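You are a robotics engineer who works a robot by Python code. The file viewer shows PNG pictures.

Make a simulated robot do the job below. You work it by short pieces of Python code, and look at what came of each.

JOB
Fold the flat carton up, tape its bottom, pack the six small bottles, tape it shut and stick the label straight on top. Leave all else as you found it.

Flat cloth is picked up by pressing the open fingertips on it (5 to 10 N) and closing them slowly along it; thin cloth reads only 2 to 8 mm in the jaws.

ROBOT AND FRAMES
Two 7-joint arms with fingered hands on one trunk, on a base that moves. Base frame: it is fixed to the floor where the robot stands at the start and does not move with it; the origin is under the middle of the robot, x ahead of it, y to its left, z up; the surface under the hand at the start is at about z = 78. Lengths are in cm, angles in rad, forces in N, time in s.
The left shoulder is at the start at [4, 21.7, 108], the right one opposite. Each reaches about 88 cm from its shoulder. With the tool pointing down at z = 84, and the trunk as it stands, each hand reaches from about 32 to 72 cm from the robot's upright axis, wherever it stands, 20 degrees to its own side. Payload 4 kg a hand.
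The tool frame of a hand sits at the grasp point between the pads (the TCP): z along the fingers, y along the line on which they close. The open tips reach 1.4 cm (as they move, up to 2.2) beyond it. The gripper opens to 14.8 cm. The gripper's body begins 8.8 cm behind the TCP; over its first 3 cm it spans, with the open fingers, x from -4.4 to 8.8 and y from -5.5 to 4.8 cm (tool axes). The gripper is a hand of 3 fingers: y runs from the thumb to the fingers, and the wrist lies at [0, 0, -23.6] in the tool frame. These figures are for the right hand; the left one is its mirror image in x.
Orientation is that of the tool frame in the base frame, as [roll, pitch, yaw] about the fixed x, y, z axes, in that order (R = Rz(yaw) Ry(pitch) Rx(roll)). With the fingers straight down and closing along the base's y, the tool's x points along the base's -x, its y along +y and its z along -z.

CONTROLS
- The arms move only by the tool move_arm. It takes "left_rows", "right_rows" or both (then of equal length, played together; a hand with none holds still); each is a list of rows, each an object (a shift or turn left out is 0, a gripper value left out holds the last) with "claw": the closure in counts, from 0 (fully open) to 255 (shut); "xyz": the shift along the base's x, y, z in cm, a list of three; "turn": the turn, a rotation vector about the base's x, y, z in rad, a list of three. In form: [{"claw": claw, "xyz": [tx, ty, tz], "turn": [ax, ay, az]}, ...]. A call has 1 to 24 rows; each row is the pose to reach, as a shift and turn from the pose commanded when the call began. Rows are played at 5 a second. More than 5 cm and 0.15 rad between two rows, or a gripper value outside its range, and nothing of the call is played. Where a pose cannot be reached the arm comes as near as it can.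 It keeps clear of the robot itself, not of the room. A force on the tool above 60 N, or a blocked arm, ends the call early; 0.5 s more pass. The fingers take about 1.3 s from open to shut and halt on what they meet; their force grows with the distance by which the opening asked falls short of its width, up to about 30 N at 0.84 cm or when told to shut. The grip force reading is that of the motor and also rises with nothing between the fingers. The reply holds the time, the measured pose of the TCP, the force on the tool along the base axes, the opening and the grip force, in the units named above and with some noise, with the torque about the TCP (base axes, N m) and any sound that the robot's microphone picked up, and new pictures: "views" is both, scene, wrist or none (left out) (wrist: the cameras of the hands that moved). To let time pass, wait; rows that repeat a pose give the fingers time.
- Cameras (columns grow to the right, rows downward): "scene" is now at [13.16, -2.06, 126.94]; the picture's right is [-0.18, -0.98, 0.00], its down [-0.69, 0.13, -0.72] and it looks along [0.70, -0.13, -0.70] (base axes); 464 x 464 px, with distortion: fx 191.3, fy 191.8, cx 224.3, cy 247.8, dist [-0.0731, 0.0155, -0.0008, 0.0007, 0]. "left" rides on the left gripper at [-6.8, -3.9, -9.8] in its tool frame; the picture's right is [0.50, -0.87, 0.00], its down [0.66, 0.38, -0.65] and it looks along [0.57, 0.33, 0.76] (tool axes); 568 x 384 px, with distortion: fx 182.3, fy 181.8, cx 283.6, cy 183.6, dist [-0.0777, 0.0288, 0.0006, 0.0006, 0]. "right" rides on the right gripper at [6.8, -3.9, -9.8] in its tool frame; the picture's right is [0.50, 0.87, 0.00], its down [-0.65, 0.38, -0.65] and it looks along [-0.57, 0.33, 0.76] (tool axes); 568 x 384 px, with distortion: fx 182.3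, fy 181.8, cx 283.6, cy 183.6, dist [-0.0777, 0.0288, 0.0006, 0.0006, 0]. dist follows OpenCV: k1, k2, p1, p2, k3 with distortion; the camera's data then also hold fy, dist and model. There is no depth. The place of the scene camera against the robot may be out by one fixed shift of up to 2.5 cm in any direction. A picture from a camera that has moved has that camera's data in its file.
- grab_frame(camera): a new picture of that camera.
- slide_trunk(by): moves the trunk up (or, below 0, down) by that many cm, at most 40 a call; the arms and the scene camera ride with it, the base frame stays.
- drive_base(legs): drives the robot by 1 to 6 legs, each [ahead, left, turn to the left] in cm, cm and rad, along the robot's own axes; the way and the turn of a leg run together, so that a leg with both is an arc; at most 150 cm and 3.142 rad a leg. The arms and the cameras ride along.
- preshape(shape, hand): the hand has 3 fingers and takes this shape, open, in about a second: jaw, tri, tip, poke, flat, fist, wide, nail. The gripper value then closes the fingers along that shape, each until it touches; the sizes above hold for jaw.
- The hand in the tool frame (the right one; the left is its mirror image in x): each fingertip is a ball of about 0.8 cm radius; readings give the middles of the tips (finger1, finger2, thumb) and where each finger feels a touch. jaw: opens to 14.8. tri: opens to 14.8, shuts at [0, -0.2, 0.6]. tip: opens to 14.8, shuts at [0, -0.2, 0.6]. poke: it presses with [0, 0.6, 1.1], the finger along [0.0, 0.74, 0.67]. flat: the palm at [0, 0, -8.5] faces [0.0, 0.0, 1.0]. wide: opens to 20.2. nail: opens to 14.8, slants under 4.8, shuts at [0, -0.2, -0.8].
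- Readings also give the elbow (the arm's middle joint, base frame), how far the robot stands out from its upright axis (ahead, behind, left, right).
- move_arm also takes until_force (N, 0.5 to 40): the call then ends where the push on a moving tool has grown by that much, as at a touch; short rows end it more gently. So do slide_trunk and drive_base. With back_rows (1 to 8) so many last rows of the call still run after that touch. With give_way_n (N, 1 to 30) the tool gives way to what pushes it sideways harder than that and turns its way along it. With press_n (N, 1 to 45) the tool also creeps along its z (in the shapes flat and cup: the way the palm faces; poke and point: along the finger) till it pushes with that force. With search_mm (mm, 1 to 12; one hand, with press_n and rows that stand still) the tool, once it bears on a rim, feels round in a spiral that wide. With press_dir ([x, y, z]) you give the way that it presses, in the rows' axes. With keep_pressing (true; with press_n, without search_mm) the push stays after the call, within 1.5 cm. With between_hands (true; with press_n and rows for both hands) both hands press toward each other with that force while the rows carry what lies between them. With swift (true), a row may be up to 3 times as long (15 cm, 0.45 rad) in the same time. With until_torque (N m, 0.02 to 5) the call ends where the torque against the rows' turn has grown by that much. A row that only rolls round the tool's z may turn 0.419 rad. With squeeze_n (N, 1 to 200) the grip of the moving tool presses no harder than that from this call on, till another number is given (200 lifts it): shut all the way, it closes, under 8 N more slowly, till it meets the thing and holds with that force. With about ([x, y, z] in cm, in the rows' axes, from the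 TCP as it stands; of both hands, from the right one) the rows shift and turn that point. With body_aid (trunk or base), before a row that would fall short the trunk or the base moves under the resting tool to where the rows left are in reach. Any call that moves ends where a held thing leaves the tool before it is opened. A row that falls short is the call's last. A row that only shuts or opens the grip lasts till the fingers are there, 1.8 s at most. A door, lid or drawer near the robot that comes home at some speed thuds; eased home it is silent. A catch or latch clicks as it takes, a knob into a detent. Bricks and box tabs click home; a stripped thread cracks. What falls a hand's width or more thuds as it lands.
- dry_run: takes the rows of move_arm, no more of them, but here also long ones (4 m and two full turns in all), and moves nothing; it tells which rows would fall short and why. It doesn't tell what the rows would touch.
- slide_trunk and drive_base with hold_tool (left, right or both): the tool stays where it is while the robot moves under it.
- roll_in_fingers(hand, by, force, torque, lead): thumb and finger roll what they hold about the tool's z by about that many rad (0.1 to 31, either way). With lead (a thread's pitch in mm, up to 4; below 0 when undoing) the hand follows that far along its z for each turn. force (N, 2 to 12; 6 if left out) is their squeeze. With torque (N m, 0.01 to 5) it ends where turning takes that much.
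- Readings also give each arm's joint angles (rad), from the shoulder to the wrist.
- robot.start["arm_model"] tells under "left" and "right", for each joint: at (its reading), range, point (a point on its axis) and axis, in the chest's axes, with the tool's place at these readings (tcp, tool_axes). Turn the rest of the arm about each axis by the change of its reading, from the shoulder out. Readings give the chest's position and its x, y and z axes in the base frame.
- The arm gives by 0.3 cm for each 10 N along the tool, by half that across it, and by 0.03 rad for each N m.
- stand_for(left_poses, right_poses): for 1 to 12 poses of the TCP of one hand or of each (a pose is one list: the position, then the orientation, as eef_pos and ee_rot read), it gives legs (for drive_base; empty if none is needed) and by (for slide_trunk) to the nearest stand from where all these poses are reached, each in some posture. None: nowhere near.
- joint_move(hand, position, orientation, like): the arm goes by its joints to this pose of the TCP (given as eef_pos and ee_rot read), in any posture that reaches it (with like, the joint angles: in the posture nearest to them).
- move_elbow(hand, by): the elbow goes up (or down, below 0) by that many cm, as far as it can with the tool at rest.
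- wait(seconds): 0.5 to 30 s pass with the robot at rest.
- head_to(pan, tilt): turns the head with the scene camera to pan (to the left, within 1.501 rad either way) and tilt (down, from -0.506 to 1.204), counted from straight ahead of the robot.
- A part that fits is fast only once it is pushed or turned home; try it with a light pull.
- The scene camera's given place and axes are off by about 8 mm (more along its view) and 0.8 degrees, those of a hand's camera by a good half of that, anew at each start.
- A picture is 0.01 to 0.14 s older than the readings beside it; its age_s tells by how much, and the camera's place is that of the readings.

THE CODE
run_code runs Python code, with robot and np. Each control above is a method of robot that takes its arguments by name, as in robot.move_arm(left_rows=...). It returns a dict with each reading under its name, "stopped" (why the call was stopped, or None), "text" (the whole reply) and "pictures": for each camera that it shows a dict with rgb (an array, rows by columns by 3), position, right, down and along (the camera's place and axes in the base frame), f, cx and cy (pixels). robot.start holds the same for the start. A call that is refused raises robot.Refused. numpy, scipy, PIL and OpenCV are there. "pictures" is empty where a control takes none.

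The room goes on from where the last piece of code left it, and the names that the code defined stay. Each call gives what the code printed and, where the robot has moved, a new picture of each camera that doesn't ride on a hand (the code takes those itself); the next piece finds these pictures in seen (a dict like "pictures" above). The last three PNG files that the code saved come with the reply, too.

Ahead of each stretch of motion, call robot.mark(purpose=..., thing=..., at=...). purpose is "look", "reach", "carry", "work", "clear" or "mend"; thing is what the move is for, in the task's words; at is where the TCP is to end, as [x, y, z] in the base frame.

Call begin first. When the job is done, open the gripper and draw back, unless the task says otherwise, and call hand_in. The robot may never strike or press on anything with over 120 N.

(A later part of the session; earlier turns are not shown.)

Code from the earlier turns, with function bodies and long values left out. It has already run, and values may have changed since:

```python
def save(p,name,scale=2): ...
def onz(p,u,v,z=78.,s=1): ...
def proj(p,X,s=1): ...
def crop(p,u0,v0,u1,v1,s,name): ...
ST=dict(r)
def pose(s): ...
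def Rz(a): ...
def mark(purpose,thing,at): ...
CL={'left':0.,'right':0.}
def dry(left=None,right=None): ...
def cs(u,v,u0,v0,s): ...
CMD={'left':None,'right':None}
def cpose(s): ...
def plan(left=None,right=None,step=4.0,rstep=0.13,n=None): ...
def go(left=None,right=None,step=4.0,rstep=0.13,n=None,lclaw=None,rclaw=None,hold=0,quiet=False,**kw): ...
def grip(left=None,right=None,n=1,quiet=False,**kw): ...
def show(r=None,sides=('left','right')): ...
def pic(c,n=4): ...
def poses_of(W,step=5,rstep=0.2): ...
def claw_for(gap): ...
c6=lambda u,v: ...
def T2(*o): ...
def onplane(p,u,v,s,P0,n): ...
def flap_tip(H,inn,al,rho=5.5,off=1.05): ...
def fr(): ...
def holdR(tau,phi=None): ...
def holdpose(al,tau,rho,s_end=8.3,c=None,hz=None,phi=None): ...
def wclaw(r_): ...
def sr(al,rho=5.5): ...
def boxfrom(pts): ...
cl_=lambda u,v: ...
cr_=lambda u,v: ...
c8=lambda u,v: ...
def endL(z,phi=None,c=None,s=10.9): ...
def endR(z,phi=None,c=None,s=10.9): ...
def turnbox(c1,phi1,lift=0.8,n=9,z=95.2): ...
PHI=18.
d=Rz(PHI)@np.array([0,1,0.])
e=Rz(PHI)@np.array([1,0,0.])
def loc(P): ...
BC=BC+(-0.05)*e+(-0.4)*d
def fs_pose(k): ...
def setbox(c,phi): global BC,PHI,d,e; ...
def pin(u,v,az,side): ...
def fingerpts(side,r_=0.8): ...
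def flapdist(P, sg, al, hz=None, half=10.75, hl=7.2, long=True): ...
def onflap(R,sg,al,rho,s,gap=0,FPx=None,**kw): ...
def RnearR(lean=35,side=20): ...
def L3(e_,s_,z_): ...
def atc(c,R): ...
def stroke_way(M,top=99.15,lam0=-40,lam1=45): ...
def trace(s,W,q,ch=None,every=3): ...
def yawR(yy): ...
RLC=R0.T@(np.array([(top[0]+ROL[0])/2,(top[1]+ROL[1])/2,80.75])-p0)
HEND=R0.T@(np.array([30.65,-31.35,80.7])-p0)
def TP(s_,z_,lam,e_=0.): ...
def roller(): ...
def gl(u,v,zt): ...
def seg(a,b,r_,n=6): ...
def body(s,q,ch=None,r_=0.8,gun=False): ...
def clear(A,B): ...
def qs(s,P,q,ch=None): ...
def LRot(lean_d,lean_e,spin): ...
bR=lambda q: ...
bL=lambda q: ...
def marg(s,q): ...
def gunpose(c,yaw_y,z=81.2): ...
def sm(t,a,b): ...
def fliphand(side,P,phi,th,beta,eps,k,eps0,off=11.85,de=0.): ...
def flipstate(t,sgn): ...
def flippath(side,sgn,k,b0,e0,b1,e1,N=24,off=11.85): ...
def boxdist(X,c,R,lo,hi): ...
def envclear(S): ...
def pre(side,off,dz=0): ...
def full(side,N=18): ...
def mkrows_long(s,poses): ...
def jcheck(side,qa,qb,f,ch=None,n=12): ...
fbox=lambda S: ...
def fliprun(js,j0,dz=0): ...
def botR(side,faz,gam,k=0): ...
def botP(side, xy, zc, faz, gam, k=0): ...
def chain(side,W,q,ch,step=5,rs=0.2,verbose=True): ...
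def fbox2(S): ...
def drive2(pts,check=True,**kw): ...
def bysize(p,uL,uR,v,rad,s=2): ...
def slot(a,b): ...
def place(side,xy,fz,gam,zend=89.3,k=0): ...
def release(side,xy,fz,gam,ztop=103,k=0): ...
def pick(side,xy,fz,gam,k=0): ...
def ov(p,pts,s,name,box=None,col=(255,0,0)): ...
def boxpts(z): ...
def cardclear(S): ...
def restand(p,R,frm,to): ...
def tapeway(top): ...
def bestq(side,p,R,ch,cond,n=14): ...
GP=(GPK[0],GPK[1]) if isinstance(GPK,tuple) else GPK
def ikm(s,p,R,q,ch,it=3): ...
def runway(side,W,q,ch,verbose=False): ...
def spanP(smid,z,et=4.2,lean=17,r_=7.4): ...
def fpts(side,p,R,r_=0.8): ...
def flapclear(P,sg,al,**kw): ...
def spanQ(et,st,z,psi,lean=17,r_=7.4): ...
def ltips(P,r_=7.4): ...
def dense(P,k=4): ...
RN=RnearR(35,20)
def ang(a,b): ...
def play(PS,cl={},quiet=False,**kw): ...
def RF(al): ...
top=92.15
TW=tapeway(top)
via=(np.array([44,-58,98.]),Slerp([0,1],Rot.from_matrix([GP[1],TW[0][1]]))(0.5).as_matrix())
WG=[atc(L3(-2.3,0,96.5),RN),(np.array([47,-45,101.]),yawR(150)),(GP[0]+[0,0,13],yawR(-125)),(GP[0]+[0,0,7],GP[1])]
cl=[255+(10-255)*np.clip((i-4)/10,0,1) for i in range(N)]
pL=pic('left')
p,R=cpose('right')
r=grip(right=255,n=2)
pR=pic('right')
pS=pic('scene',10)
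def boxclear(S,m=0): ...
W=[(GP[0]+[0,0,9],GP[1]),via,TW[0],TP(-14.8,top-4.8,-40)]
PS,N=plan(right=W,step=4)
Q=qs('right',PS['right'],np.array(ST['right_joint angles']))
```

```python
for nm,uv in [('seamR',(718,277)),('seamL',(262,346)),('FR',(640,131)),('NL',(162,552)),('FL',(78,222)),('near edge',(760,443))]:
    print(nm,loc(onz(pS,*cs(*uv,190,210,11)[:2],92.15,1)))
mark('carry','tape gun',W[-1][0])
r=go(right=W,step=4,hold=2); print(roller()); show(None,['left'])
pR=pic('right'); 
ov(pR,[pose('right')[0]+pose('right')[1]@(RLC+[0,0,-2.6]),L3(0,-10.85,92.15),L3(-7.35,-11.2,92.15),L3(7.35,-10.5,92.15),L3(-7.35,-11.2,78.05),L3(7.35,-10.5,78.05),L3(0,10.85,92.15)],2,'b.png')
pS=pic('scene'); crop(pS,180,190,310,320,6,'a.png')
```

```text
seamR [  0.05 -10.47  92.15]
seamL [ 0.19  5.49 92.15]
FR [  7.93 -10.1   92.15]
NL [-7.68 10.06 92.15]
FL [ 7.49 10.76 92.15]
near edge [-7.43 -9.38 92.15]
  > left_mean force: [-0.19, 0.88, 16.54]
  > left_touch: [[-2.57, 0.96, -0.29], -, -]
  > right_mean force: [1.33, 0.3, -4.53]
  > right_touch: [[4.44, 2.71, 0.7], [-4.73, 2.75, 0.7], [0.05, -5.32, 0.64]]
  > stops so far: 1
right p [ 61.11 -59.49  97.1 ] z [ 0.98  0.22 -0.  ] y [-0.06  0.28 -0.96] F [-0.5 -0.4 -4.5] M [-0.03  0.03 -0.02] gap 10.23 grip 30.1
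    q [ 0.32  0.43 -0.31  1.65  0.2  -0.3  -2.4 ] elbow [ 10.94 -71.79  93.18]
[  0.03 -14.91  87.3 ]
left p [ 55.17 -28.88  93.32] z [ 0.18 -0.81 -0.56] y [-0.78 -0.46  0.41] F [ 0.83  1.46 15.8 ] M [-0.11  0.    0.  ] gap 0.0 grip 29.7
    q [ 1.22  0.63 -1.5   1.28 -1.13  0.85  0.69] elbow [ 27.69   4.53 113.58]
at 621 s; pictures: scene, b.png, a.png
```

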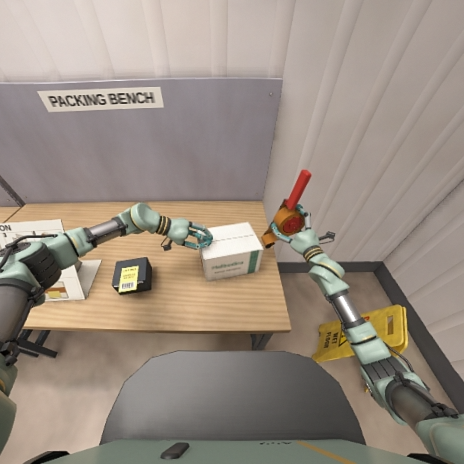

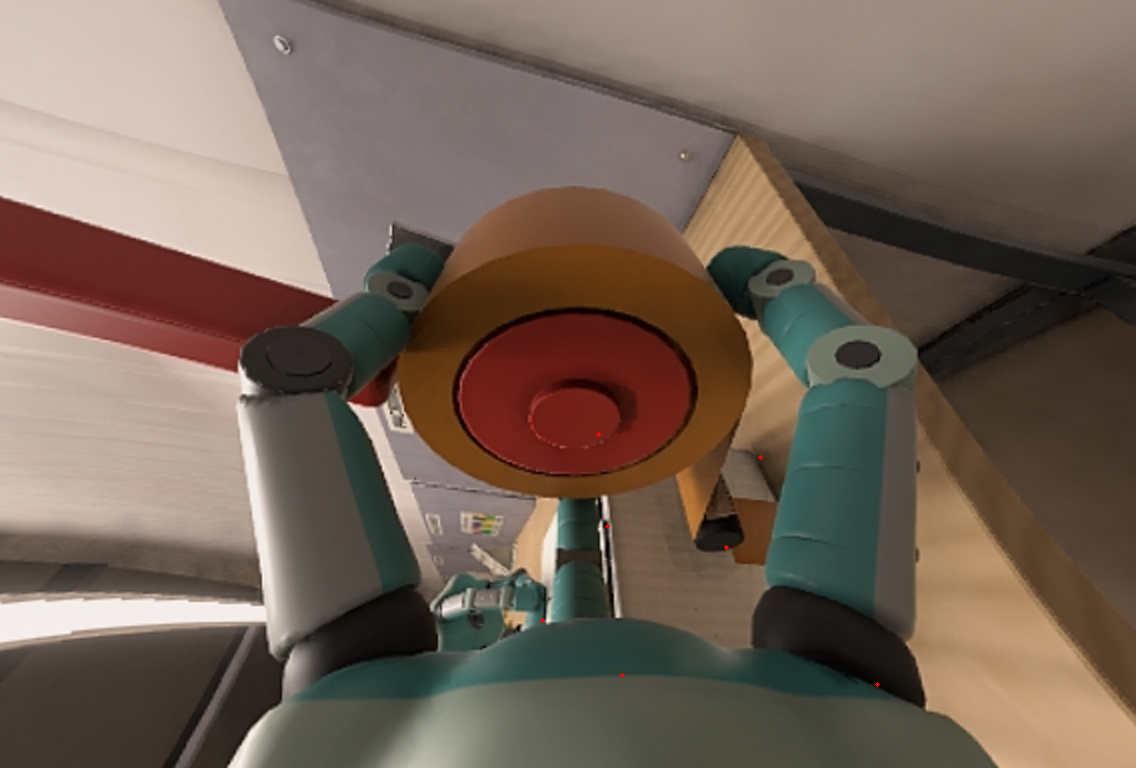

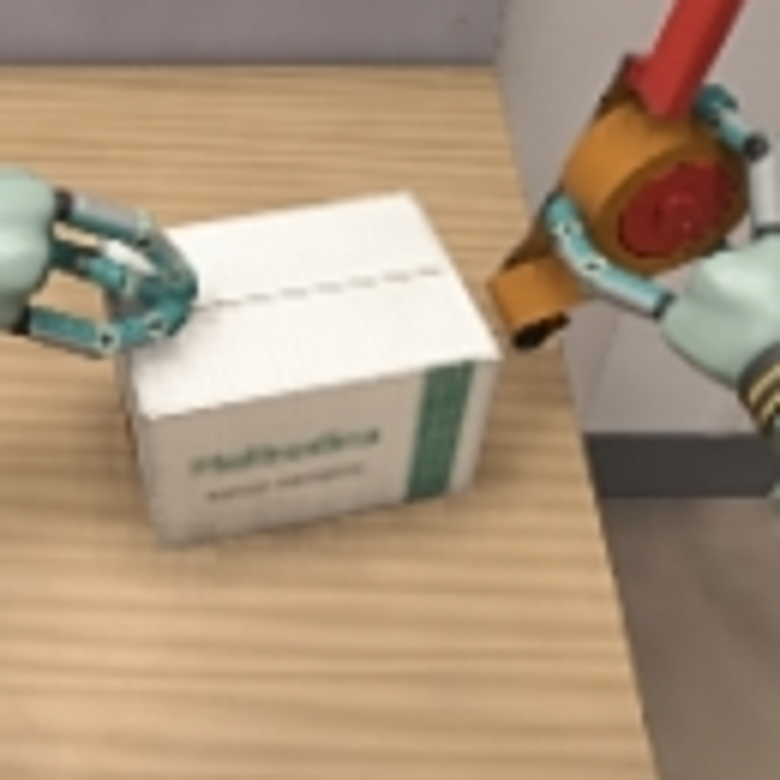

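```python
F0=fr()[1].copy(); print(F0)
def rf():
    f=fr()[1]-F0; return np.array([f@e,f@d,f[2]]).round(1)
mark('work','tape',TP(-11.4,top-4.8,-40)[0])
r=play({'right':[TP(s_,top-4.8,-40) for s_ in (-13.8,-12.9,-12.3,-11.9,-11.5,-11.5,-11.5,-11.5)]}); print(roller(),rf())
```

```text
[ 1.36  0.01 -4.53]
  > left_mean force: [0.22, 0.39, 16.05]
  > left_touch: [[-2.57, 1.0, -0.36], -, -]
  > right_mean force: [-0.3, 0.14, -3.89]
  > right_touch: [[4.4, 2.75, 0.7], [-4.73, 2.82, 0.7], [-0.05, -5.23, 0.65]]
  > stops so far: 1
right p [ 60.33 -56.39  96.99] z [ 0.98  0.22 -0.  ] y [-0.06  0.27 -0.96] F [-0.51 -0.91 -4.5 ] M [-0.08  0.02 -0.03] gap 10.23 grip 30.5
    q [ 0.3   0.34 -0.29  1.69  0.2  -0.36 -2.47] elbow [ 10.65 -68.69  91.71]
[ -0.07 -11.73  87.17] [-1.5  0.5  0.6]
at 623 s; pictures: scene
```

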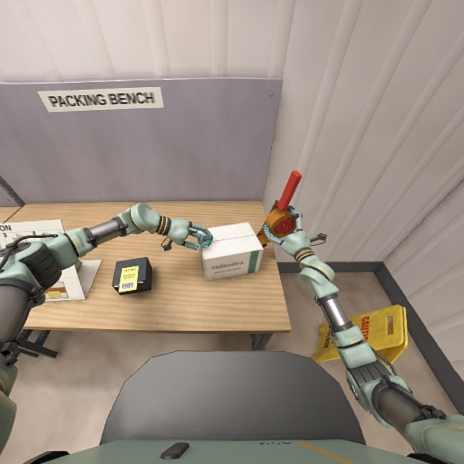

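```python
F0=np.array([-0.2,0,-4.2])
r=play({'right':[TP(s_,top-4.8,-40) for s_ in (-11.1,-10.8,-10.8,-10.8,-10.8)]},quiet=True); print(roller(),rf(),fr()[0].round(1),[l for l in r['text'].split('\n') if 'heard' in l])
pR=pic('right'); crop(pR,280,190,420,320,7,'b.png')
```

```text
[ -0.05 -11.26  87.3 ] [ 0.2 -4.1  0.3] [ 0.1  1.9 16.5] ['heard: rip']
at 624 s; pictures: scene, b.png
```

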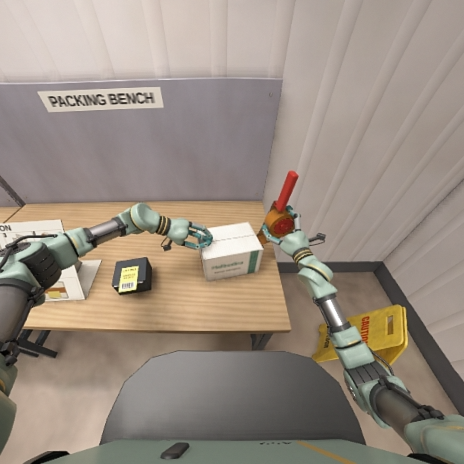

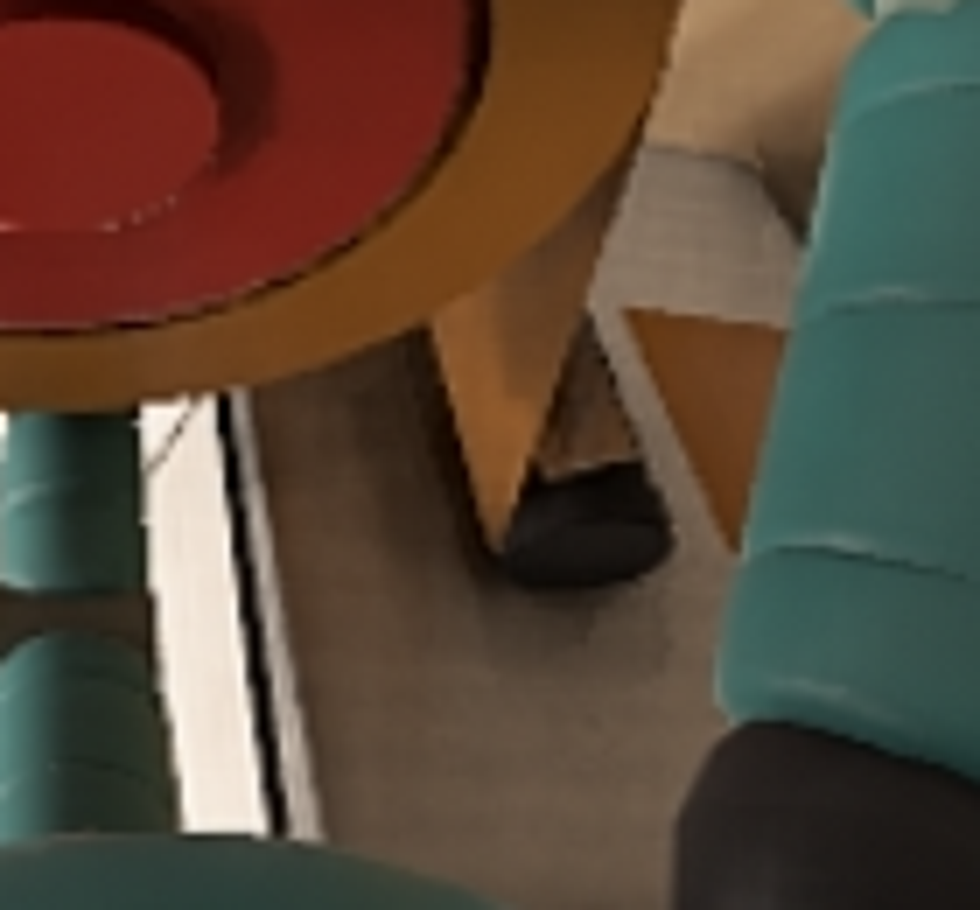

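```python
def heard(r): return [l for l in r['text'].split('\n') if 'heard' in l]
P=[TP(-10.5,top-4.8,-40),TP(-10.5,top-4.8,-40)]+[TP(-10.5,z,-40) for z in np.linspace(top-4.2,top-0.9,6)]+[TP(-10.5,top-0.9,-40)]*2
r=play({'right':P},quiet=True); print(roller(),rf(),fr()[0].round(1),heard(r))
if abs(rf()[1])>4.5:
    P=[TP(-10.5,top-0.4,-40),TP(-10.4,top,-39),TP(-10.15,top+0.25,-38),TP(-9.7,top+0.3,-36),TP(-9.1,top+0.25,-34),TP(-8.4,top+0.25,-31)]; P+=[P[-1]]*2
    r=play({'right':P},quiet=True); print(roller(),rf(),fr()[0].round(1),heard(r))
pR=pic('right'); crop(pR,280,190,420,320,7,'b.png'); pS=pic('scene'); crop(pS,180,190,310,320,6,'a.png')
```

```text
[ -0.13 -11.28  90.77] [ 0.5 -6.5 -0.8] [-0.1  2.4 16.8] ['heard: rip']
[-0.13 -8.18 92.52] [0.1 0.3 1.6] [ 0.8  0.3 15.8] ['heard: rip']
at 629 s; pictures: scene, b.png, a.png
```

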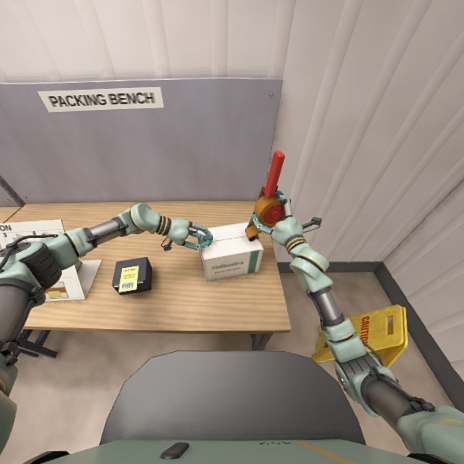

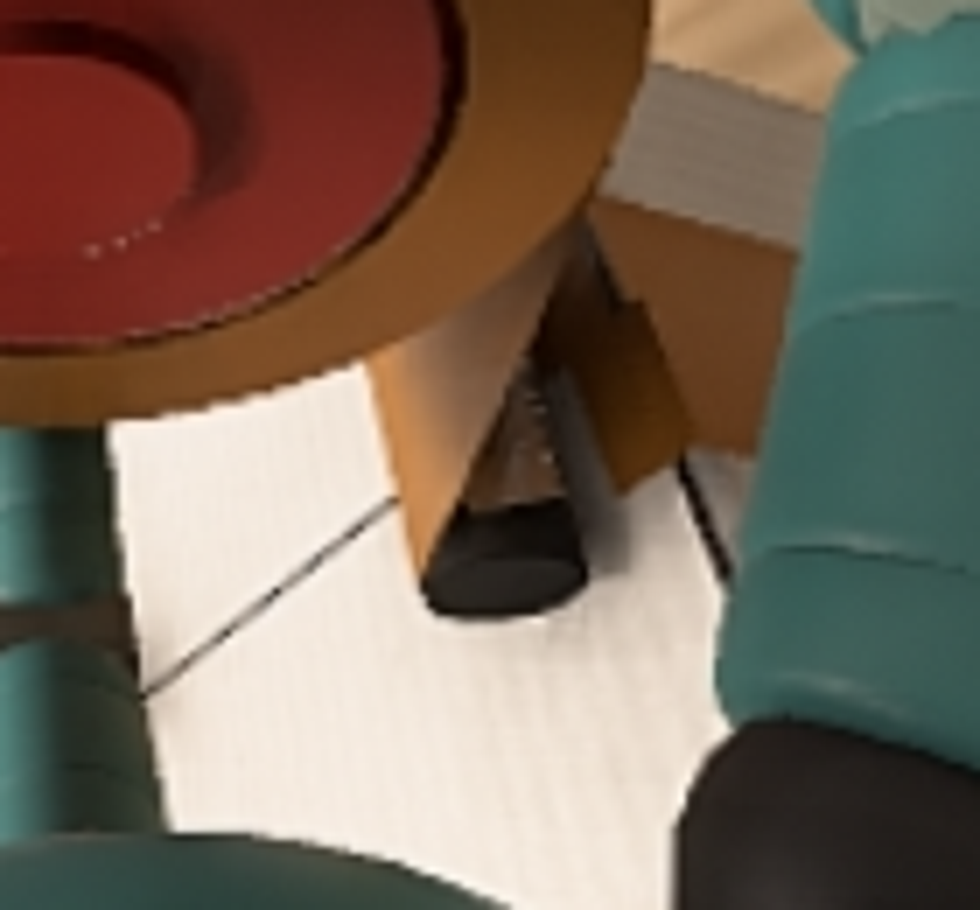

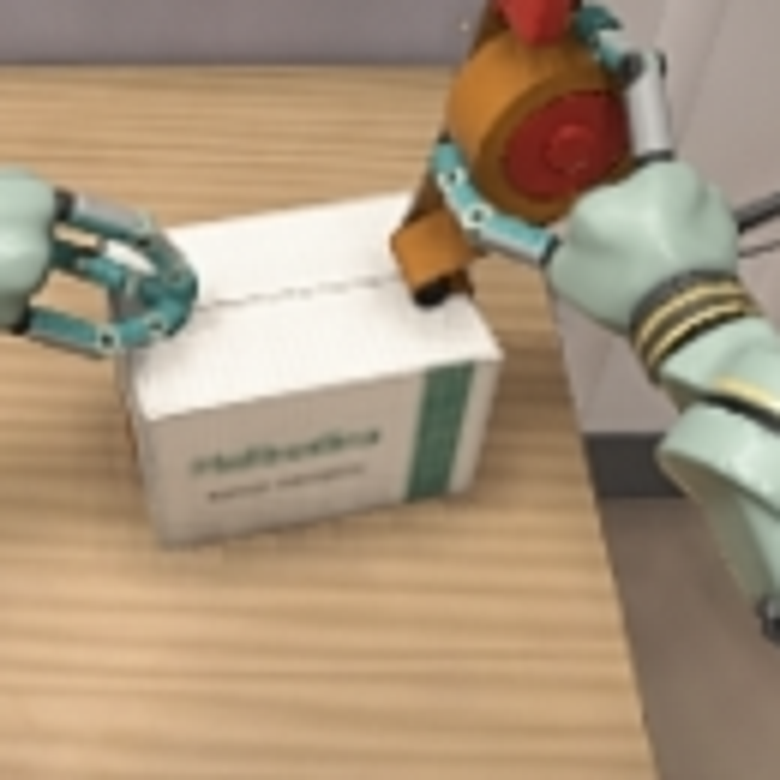

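```python
def roller_tool(p_,u,v,s=2):
    P_,R_=pose('right'); X=onplane(p_,u,v,s,P_+R_@np.array([0,0,0.45-2.6]),R_[:,2]); return R_.T@(X-P_)
pR=pic('right',8); crop(pR,330,250,380,295,16,'b.png')
ref=roller_tool(pR,720,542); cur=roller_tool(pR,704.5,547); print(ref,cur,np.degrees(np.arctan2(ref[1],ref[0])),np.degrees(np.arctan2(cur[1],cur[0])),np.hypot(*ref[:2]),np.hypot(*cur[:2]))
print(ST['right_fingertips'])
save(pR,'c.png')
```

```text
[-4.09 10.25 -2.15] [-4.86  9.97 -2.15] 111.75711443757007 115.95378873047548 11.033187675939491 11.093813447126507
[[4.41, 3.25, 0.65], [-5.48, 2.93, 0.74], [-0.02, -5.75, 0.72]]
at 629 s; pictures: b.png, c.png
```

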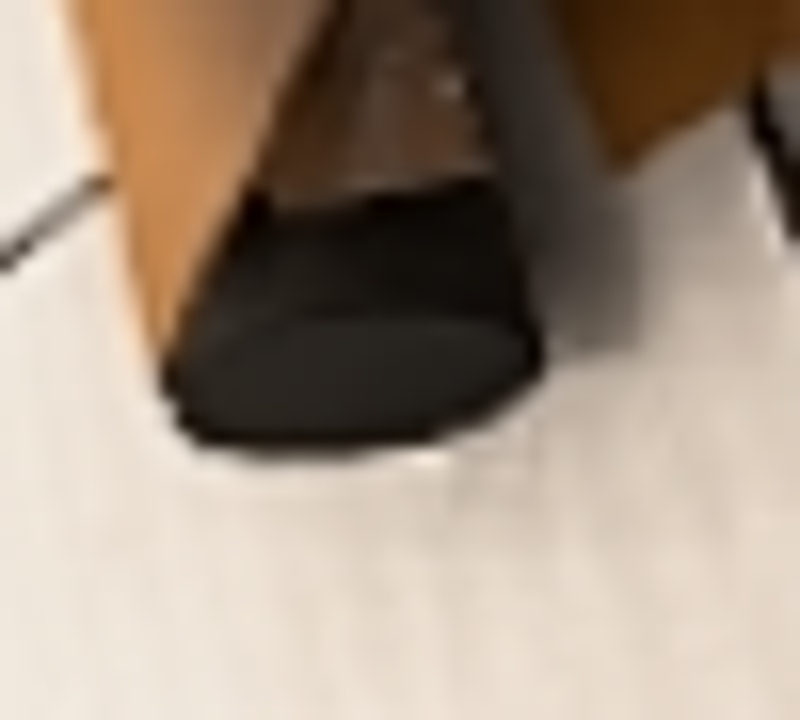

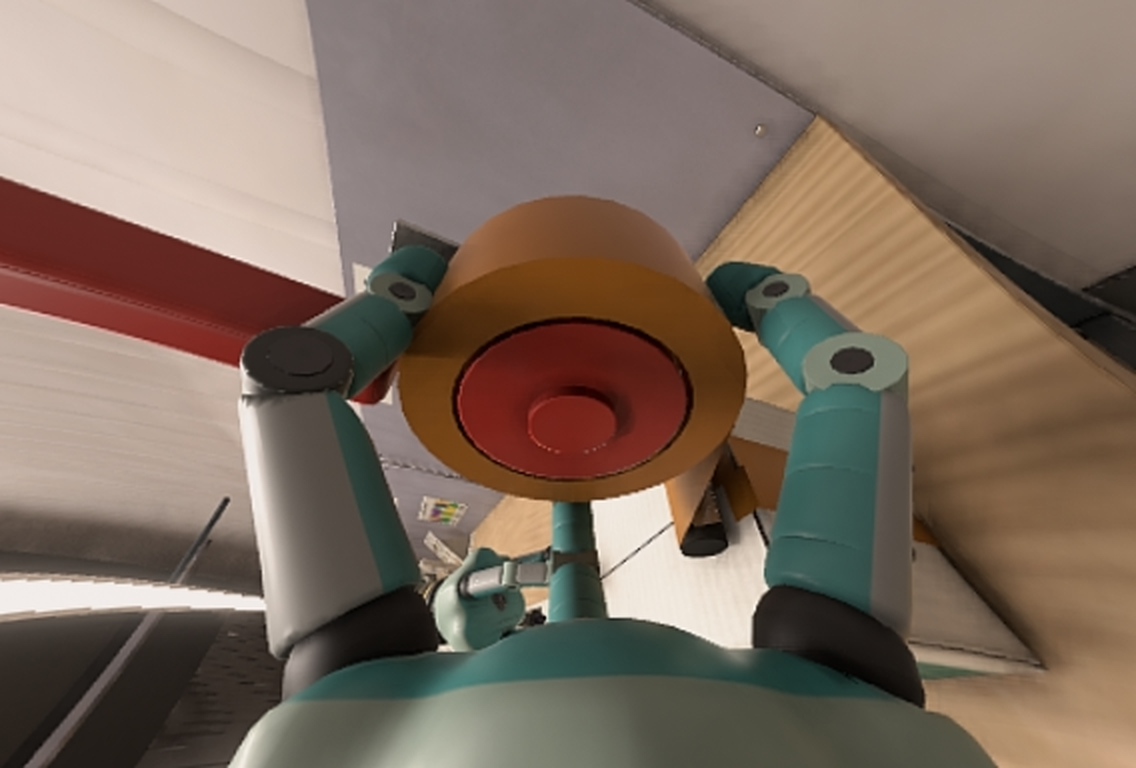

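```python
RLC0=RLC.copy(); RLC=np.array([-6.03,11.42,0.45]); print(roller())
p,R=cpose('right'); print(loc(p+R@RLC))
P=[TP(-7.6,top+0.7,-33),TP(-7.9,top+0.4,-30),TP(-8.5,top+0.3,-27),TP(-9.0,top+0.3,-24),TP(-9.3,top+0.3,-22)]; P+=[P[-1]]*2
r=play({'right':P},quiet=True); print(roller(),rf(),fr()[0].round(1),heard(r))
pR=pic('right'); crop(pR,280,190,420,320,7,'b.png')
```

```text
[-0.13 -7.33 92.95]
[-0.   -7.55 92.83]
[ 0.06 -9.07 92.74] [-0.   0.9  8.6] [ 1.3 -0.3 15.5] ['heard: rip']
at 631 s; pictures: scene, b.png
```

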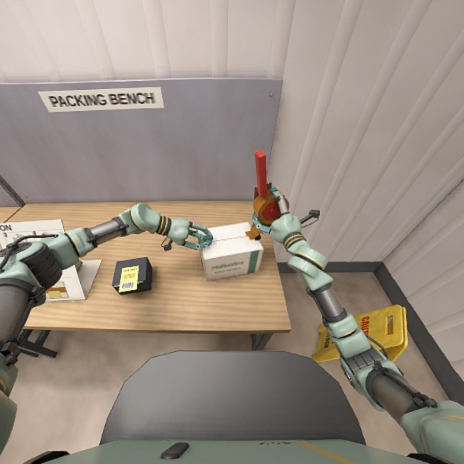

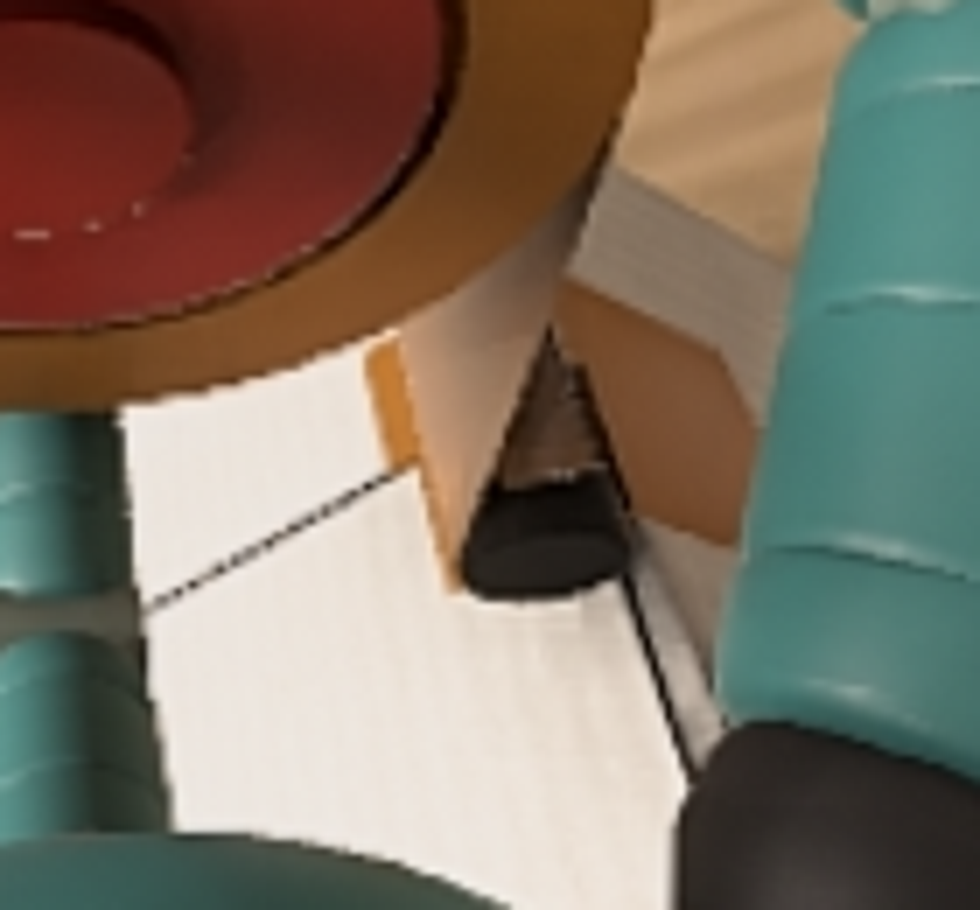

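```python
def seam(s0,s1,l0,l1,z,step=0.8,e0=0.05,e1=0.05):
    n=int(np.ceil(abs(s1-s0)/step)); return [TP(s0+(s1-s0)*t,z,l0+(l1-l0)*t,e0+(e1-e0)*t) for t in np.linspace(0,1,n+1)[1:]]
P=seam(-9.3,-5.5,-22,-14,top+0.3); P+=[P[-1]]*2
r=play({'right':P},quiet=True); print(roller(),rf(),fr()[0].round(1),heard(r))
if 5.5<rf()[2]<14:
    P=seam(-5.5,-1.0,-14,-5,top+0.3,e1=0.1); P+=[P[-1]]*2
    r=play({'right':P},quiet=True); print(roller(),rf(),fr()[0].round(1),heard(r))
pR=pic('right'); crop(pR,280,190,420,320,7,'b.png'); pS=pic('scene',8); crop(pS,190,200,280,290,10,'a.png')
```

```text
[-0.08 -5.83 92.7 ] [ 0.1 -1.   7.3] [ 1.1 -0.3 15.7] ['heard: rip']
[-0.04 -0.88 92.66] [ 0.2 -0.9  6.5] [ 0.9 -0.4 15.4] ['heard: rip']
at 635 s; pictures: scene, b.png, a.png
```

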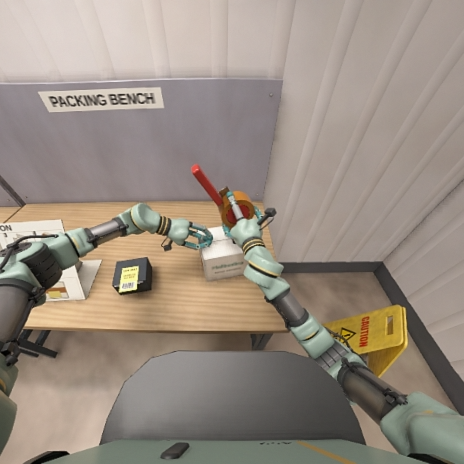

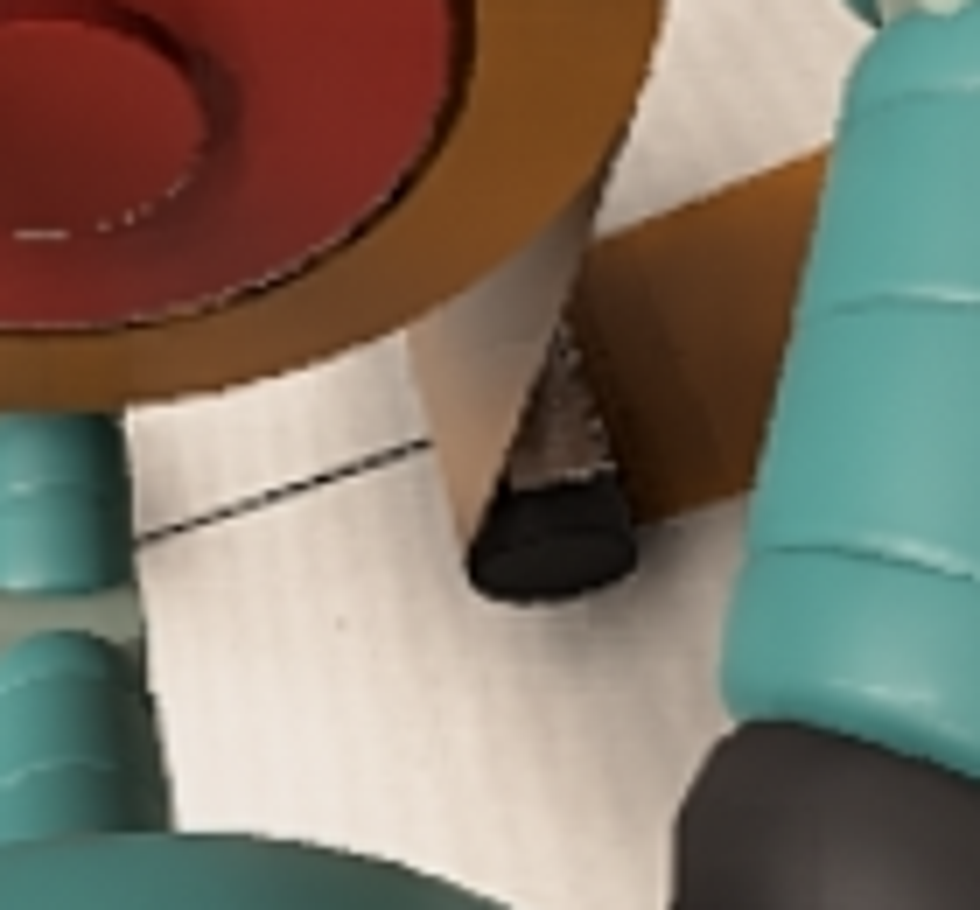

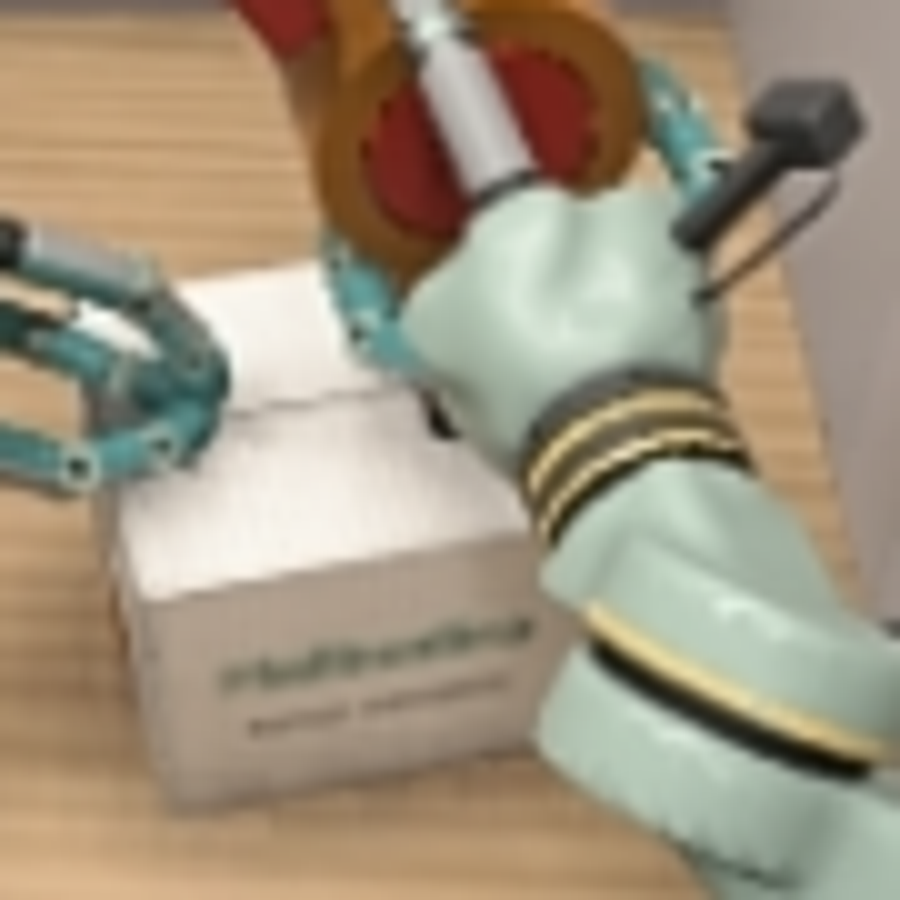

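```python
HEND=Rz(4.2)@HEND if 'HEND0' not in globals() else HEND; HEND0=1
qL=np.array(ST['left_joint angles']); qR=np.array(ST['right_joint angles'])
WA=[atc(L3(0.2,10.5,96),holdR(55)),atc(L3(-5,22,106),LRot(40,6,-20)),atc(L3(-11,25,118),LRot(22,12,-45))]
hold2=atc(L3(-1.2,-5.5,93.0),LRot(5,15,-70))
WB=[atc(L3(-10,10,120),LRot(15,14,-60)),atc(L3(-5,-3,112),LRot(8,15,-70)),atc(L3(-1.4,-5.5,97),LRot(5,15,-70)),hold2]
PA=poses_of([pose('left')]+WA,3,0.12); QA=qs('left',PA,qL)
print('leave',[float(clear(bL(q),bR(qR))[0]) for q in QA])
P2=seam(-1,9.9,-5,40,top+0.25,step=1.4); Q2=[];q=qR
for p,R in P2: q=ikm('right',p,R,q,None)[0]; Q2.append(q)
print('roll',[float(clear(bL(QA[-1]),bR(q))[0]) for q in Q2])
PB=poses_of([WA[-1]]+WB,3,0.12); QB=[];q=QA[-1]
for p,R in PB:
    q,ep,er,pts=ikm('left',p,R,q,None); QB.append(q)
    if ep>0.2: print('err',ep)
print('cross',[float(clear(bL(q),bR(Q2[-1]))[0]) for q in QB]); print(QA[-1].round(2),QB[-1].round(2),[marg('left',q) for q in QB])
P3=poses_of([P2[-1],TP(11.2,top-0.8,37),TP(11.2,top-5.8,24),TP(11.2,top-5.8,2),TP(14,top-5,14),TP(15.5,top-2,35)],3,0.12); Q3=[];q=Q2[-1]
for p,R in P3: q=ikm('right',p,R,q,None)[0]; Q3.append(q)
print('end',[float(clear(bL(QB[-1]),bR(q))[0]) for q in Q3]); print([round(float(envclear(bR(q))),1) for q in Q3])
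print(dry(right=[P2[3],P2[-1]]+P3[1::3])['stopped'])
```

```text
leave [4.2, 5.6, 6.9, 8.7, 10.2, 12.1, 13.3, 14.1, 13.9, 14.2, 14.2, 14.3, 14.9]
roll [11.9, 9.2, 7.7, 7.7, 9.3, 9.1, 6.6, 4.9]
cross [4.9, 4.0, 3.9, 4.6, 6.1, 8.0, 8.8, 9.7, 10.1, 10.6, 11.5, 11.3, 10.5, 10.3, 9.2, 7.1, 5.1, 3.3]
[ 2.09  1.01 -1.72  2.03 -1.71  1.53  0.51] [ 1.53 -0.06 -1.81  1.   -2.12  1.42  0.24] [0.48, 0.5, 0.54, 0.58, 0.63, 0.7, 0.76, 0.77, 0.7, 0.61, 0.53, 0.48, 0.46, 0.43, 0.41, 0.37, 0.35, 0.34]
end [3.3, 4.3, 5.3, 5.3, 4.7, 4.1, 3.4, 4.1, 4.5, 4.8, 4.7, 4.5]
[9.0, 9.0, 6.6, 5.4, 5.3, 5.3, 5.5, 5.9, 6.5, 7.3, 8.2, 9.0]
right hand would fall short: row 6, 7, 8, 12, 13 (row 6: the arm would meet the other arm; short by 2.3 cm and 0.087 rad; the last pose is in reach with the trunk moved by 5.0 cm; with body_aid the robot looks for a place from which the rows are in reach)
right fingertips at the last pose, as now bent (base frame): [[56.4, -9.3, 102.9], [54.1, -4.4, 94.6], [52.3, -0.3, 103.7]]
None
at 635 s; pictures: scene
```

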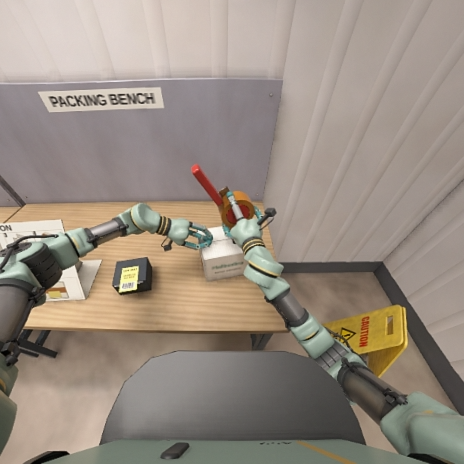

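```python
mark('clear','carton flaps',L3(-11,23,120))
WA=[atc(L3(0.2,10.5,96),holdR(55)),atc(L3(-5,21,107),LRot(40,6,-20)),atc(L3(-11,23,120),LRot(22,12,-45))]
CMD['left']=None
r=go(left=WA,step=4,hold=2); print(roller(),rf())
pL=pic('left'); save(pL,'c.png')
dry(right=[P2[3],P2[-1]]+P3[1::3]);
```

```text
left off target by [ 0.17 -0.02 -0.89]
  > left_mean force: [-0.08, -0.21, -0.1]
  > right_mean force: [0.15, 0.25, 3.59]
  > right_touch: [[4.43, 2.6, 0.69], [-4.72, 2.68, 0.63], [0.03, -5.42, 0.59]]
  > stops so far: 1
left p [ 40.7  -16.6  119.65] z [ 0.28 -0.31 -0.91] y [-0.95  0.03 -0.3 ] F [0.14 0.17 0.1 ] M [-0.02 -0.01  0.03] gap 0.0 grip 30.0
    q [ 2.12  0.95 -1.71  2.04 -1.71  1.53  0.58] elbow [ 18.42  13.63 136.31]
[ 0.13 -0.92 92.7 ] [0.4 0.1 7.8]
every row is in reach
right fingertips at the last pose, as now bent (base frame): [[56.4, -9.3, 102.9], [54.1, -4.4, 94.6], [52.3, -0.3, 103.7]]
at 638 s; pictures: scene, c.png
```

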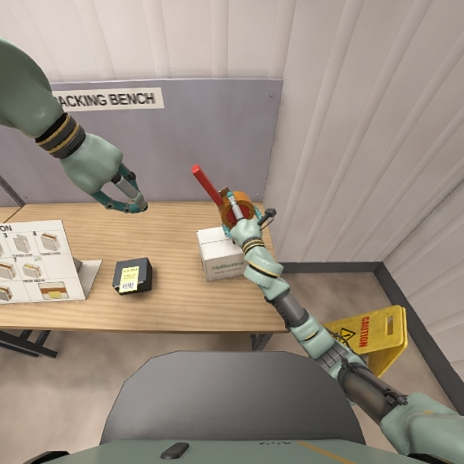

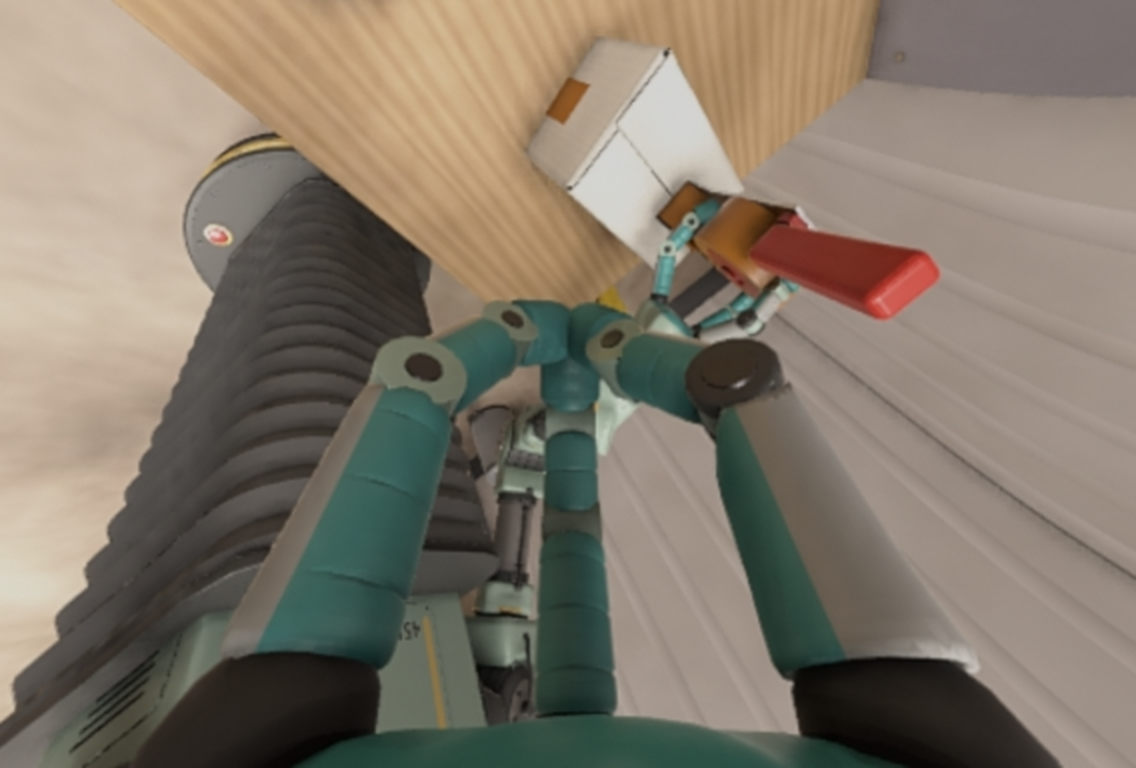

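```python
mark('work','tape',TP(10.2,top+0.3,38)[0])
P=seam(-1,4.5,-5,16,top+0.28,e0=0.1,e1=0.15); P+=[P[-1]]*2
r=play({'right':P},quiet=True); print(roller(),rf(),heard(r))
if 5.5<rf()[2]<14 and not r['short']:
    P=seam(4.5,10.0,16,36,top+0.28,e0=0.15,e1=0.2); P+=[P[-1]]*2
    r=play({'right':P},quiet=True); print(roller(),rf(),heard(r))
pR=pic('right'); crop(pR,280,190,420,320,7,'b.png'); pS=pic('scene',8); crop(pS,190,200,280,290,10,'a.png'); pL=pic('left'); save(pL,'c.png')
```

```text
[ 0.04  4.45 92.42] [ 0.3 -0.3  3.2] ['heard: rip']
at 641 s; pictures: scene, b.png, a.png, c.png
```

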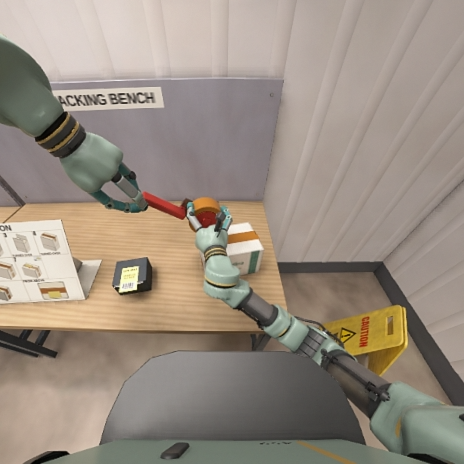

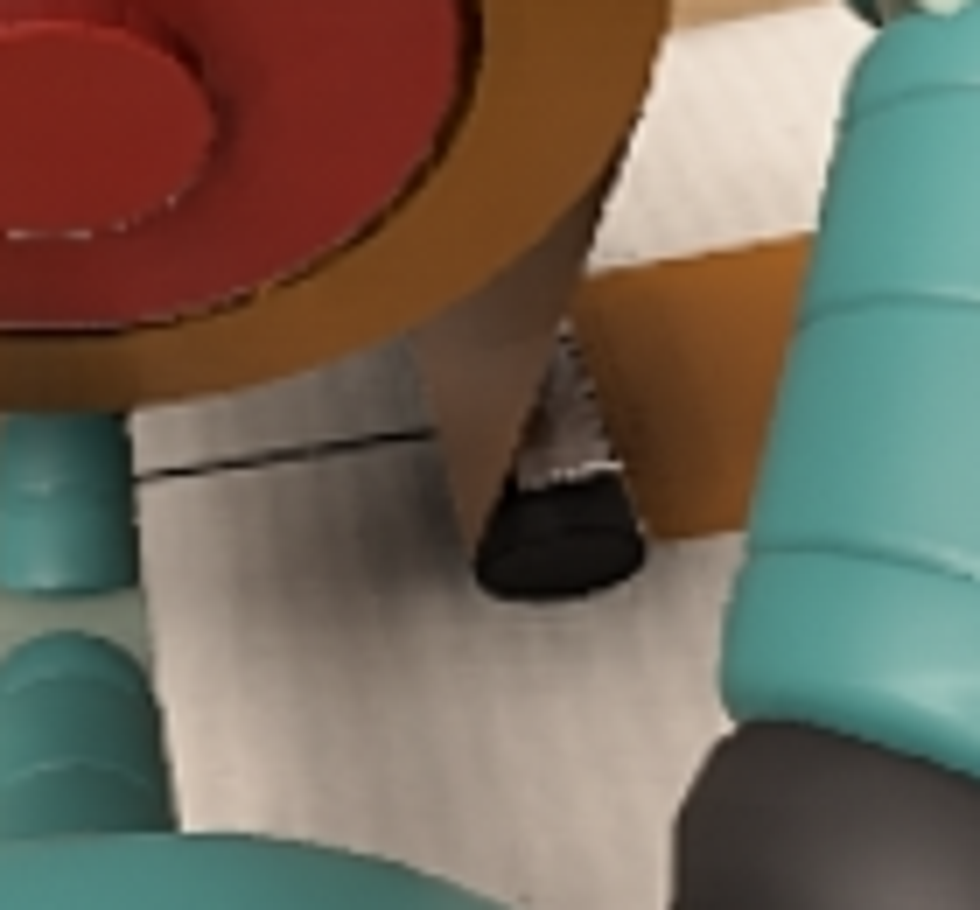

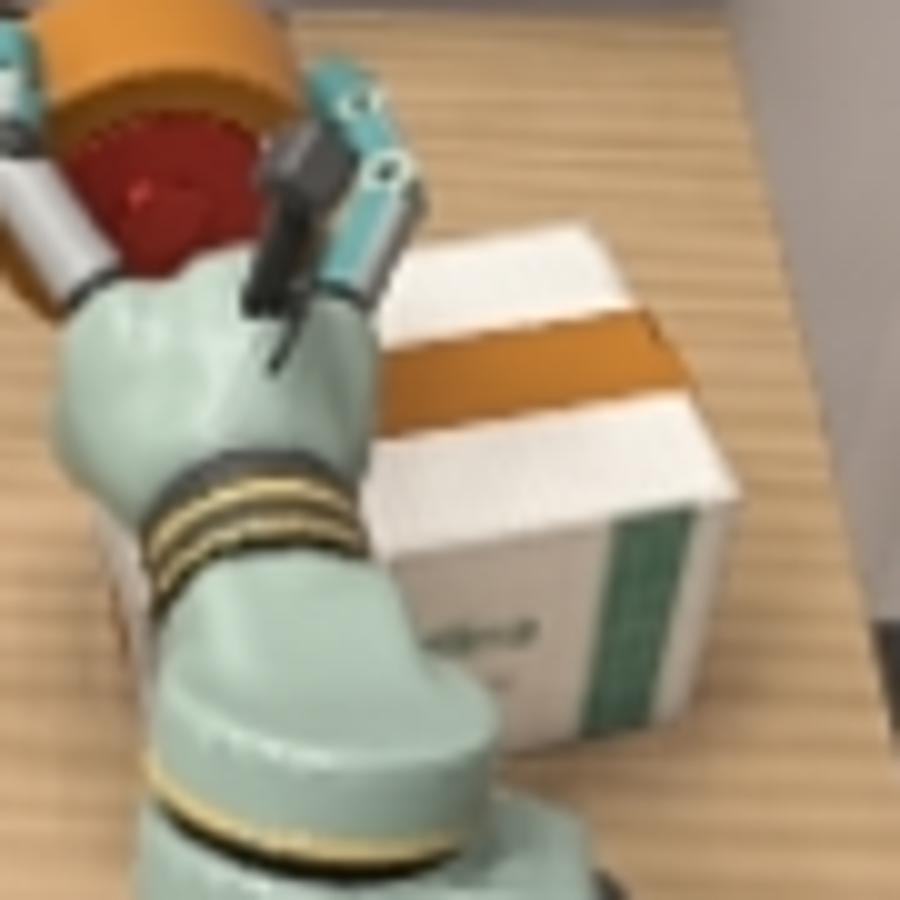

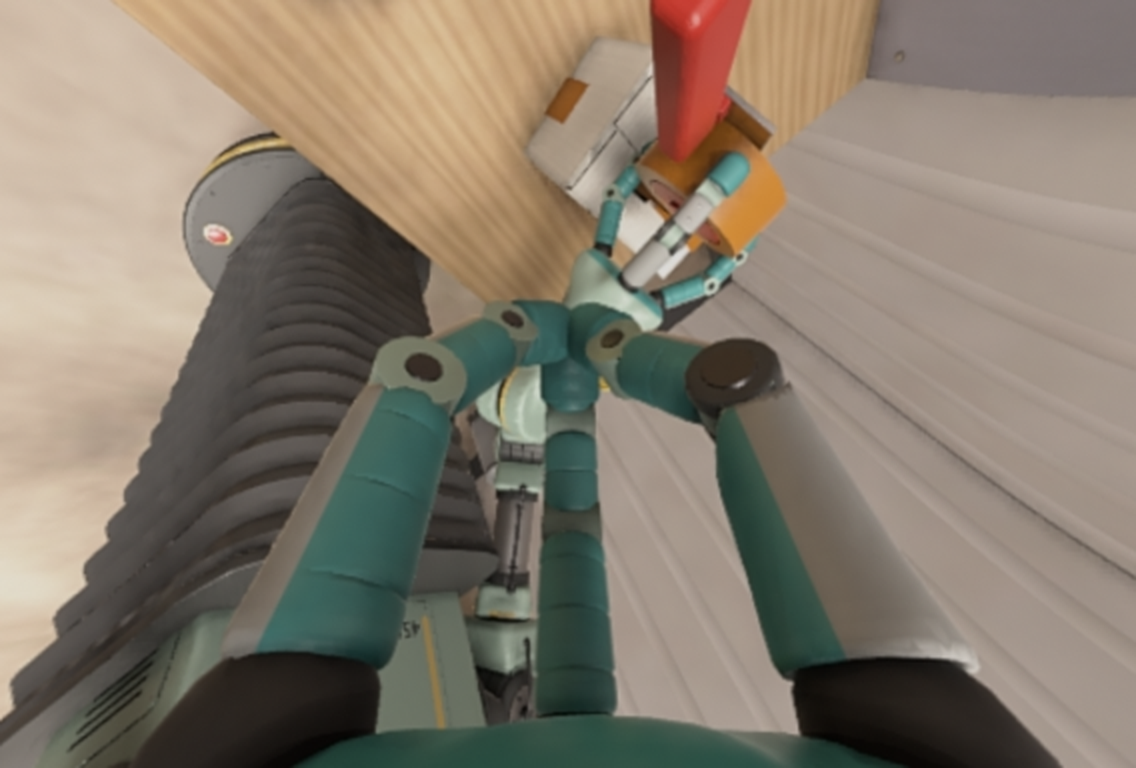

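```python
RLC=RLC0.copy(); p,R=cpose('right'); c0=loc(p+R@RLC); print(c0,roller())
v=R@RLC; lam0=np.degrees(np.arctan2(-(v@d),-v[2])); print(lam0)
zt=c0[2]-0.45
P=[TP(c0[1]-0.3,zt,lam0,0.15),TP(c0[1]-0.5,zt,lam0,0.15)]+seam(c0[1]-0.5,7.0,lam0,27,zt-0.05,e0=0.15,e1=0.15); P+=[P[-1]]*2
r=play({'right':P},quiet=True); print(roller(),rf(),heard(r))
pR=pic('right'); crop(pR,280,190,420,320,7,'b.png')
```

```text
[ 0.15  3.63 92.83] [ 0.04  3.58 92.82]
20.233833403177403
[ 0.02  6.65 92.5 ] [ 0.6 -0.6  7.4] ['heard: rip']
at 643 s; pictures: scene, b.png
```

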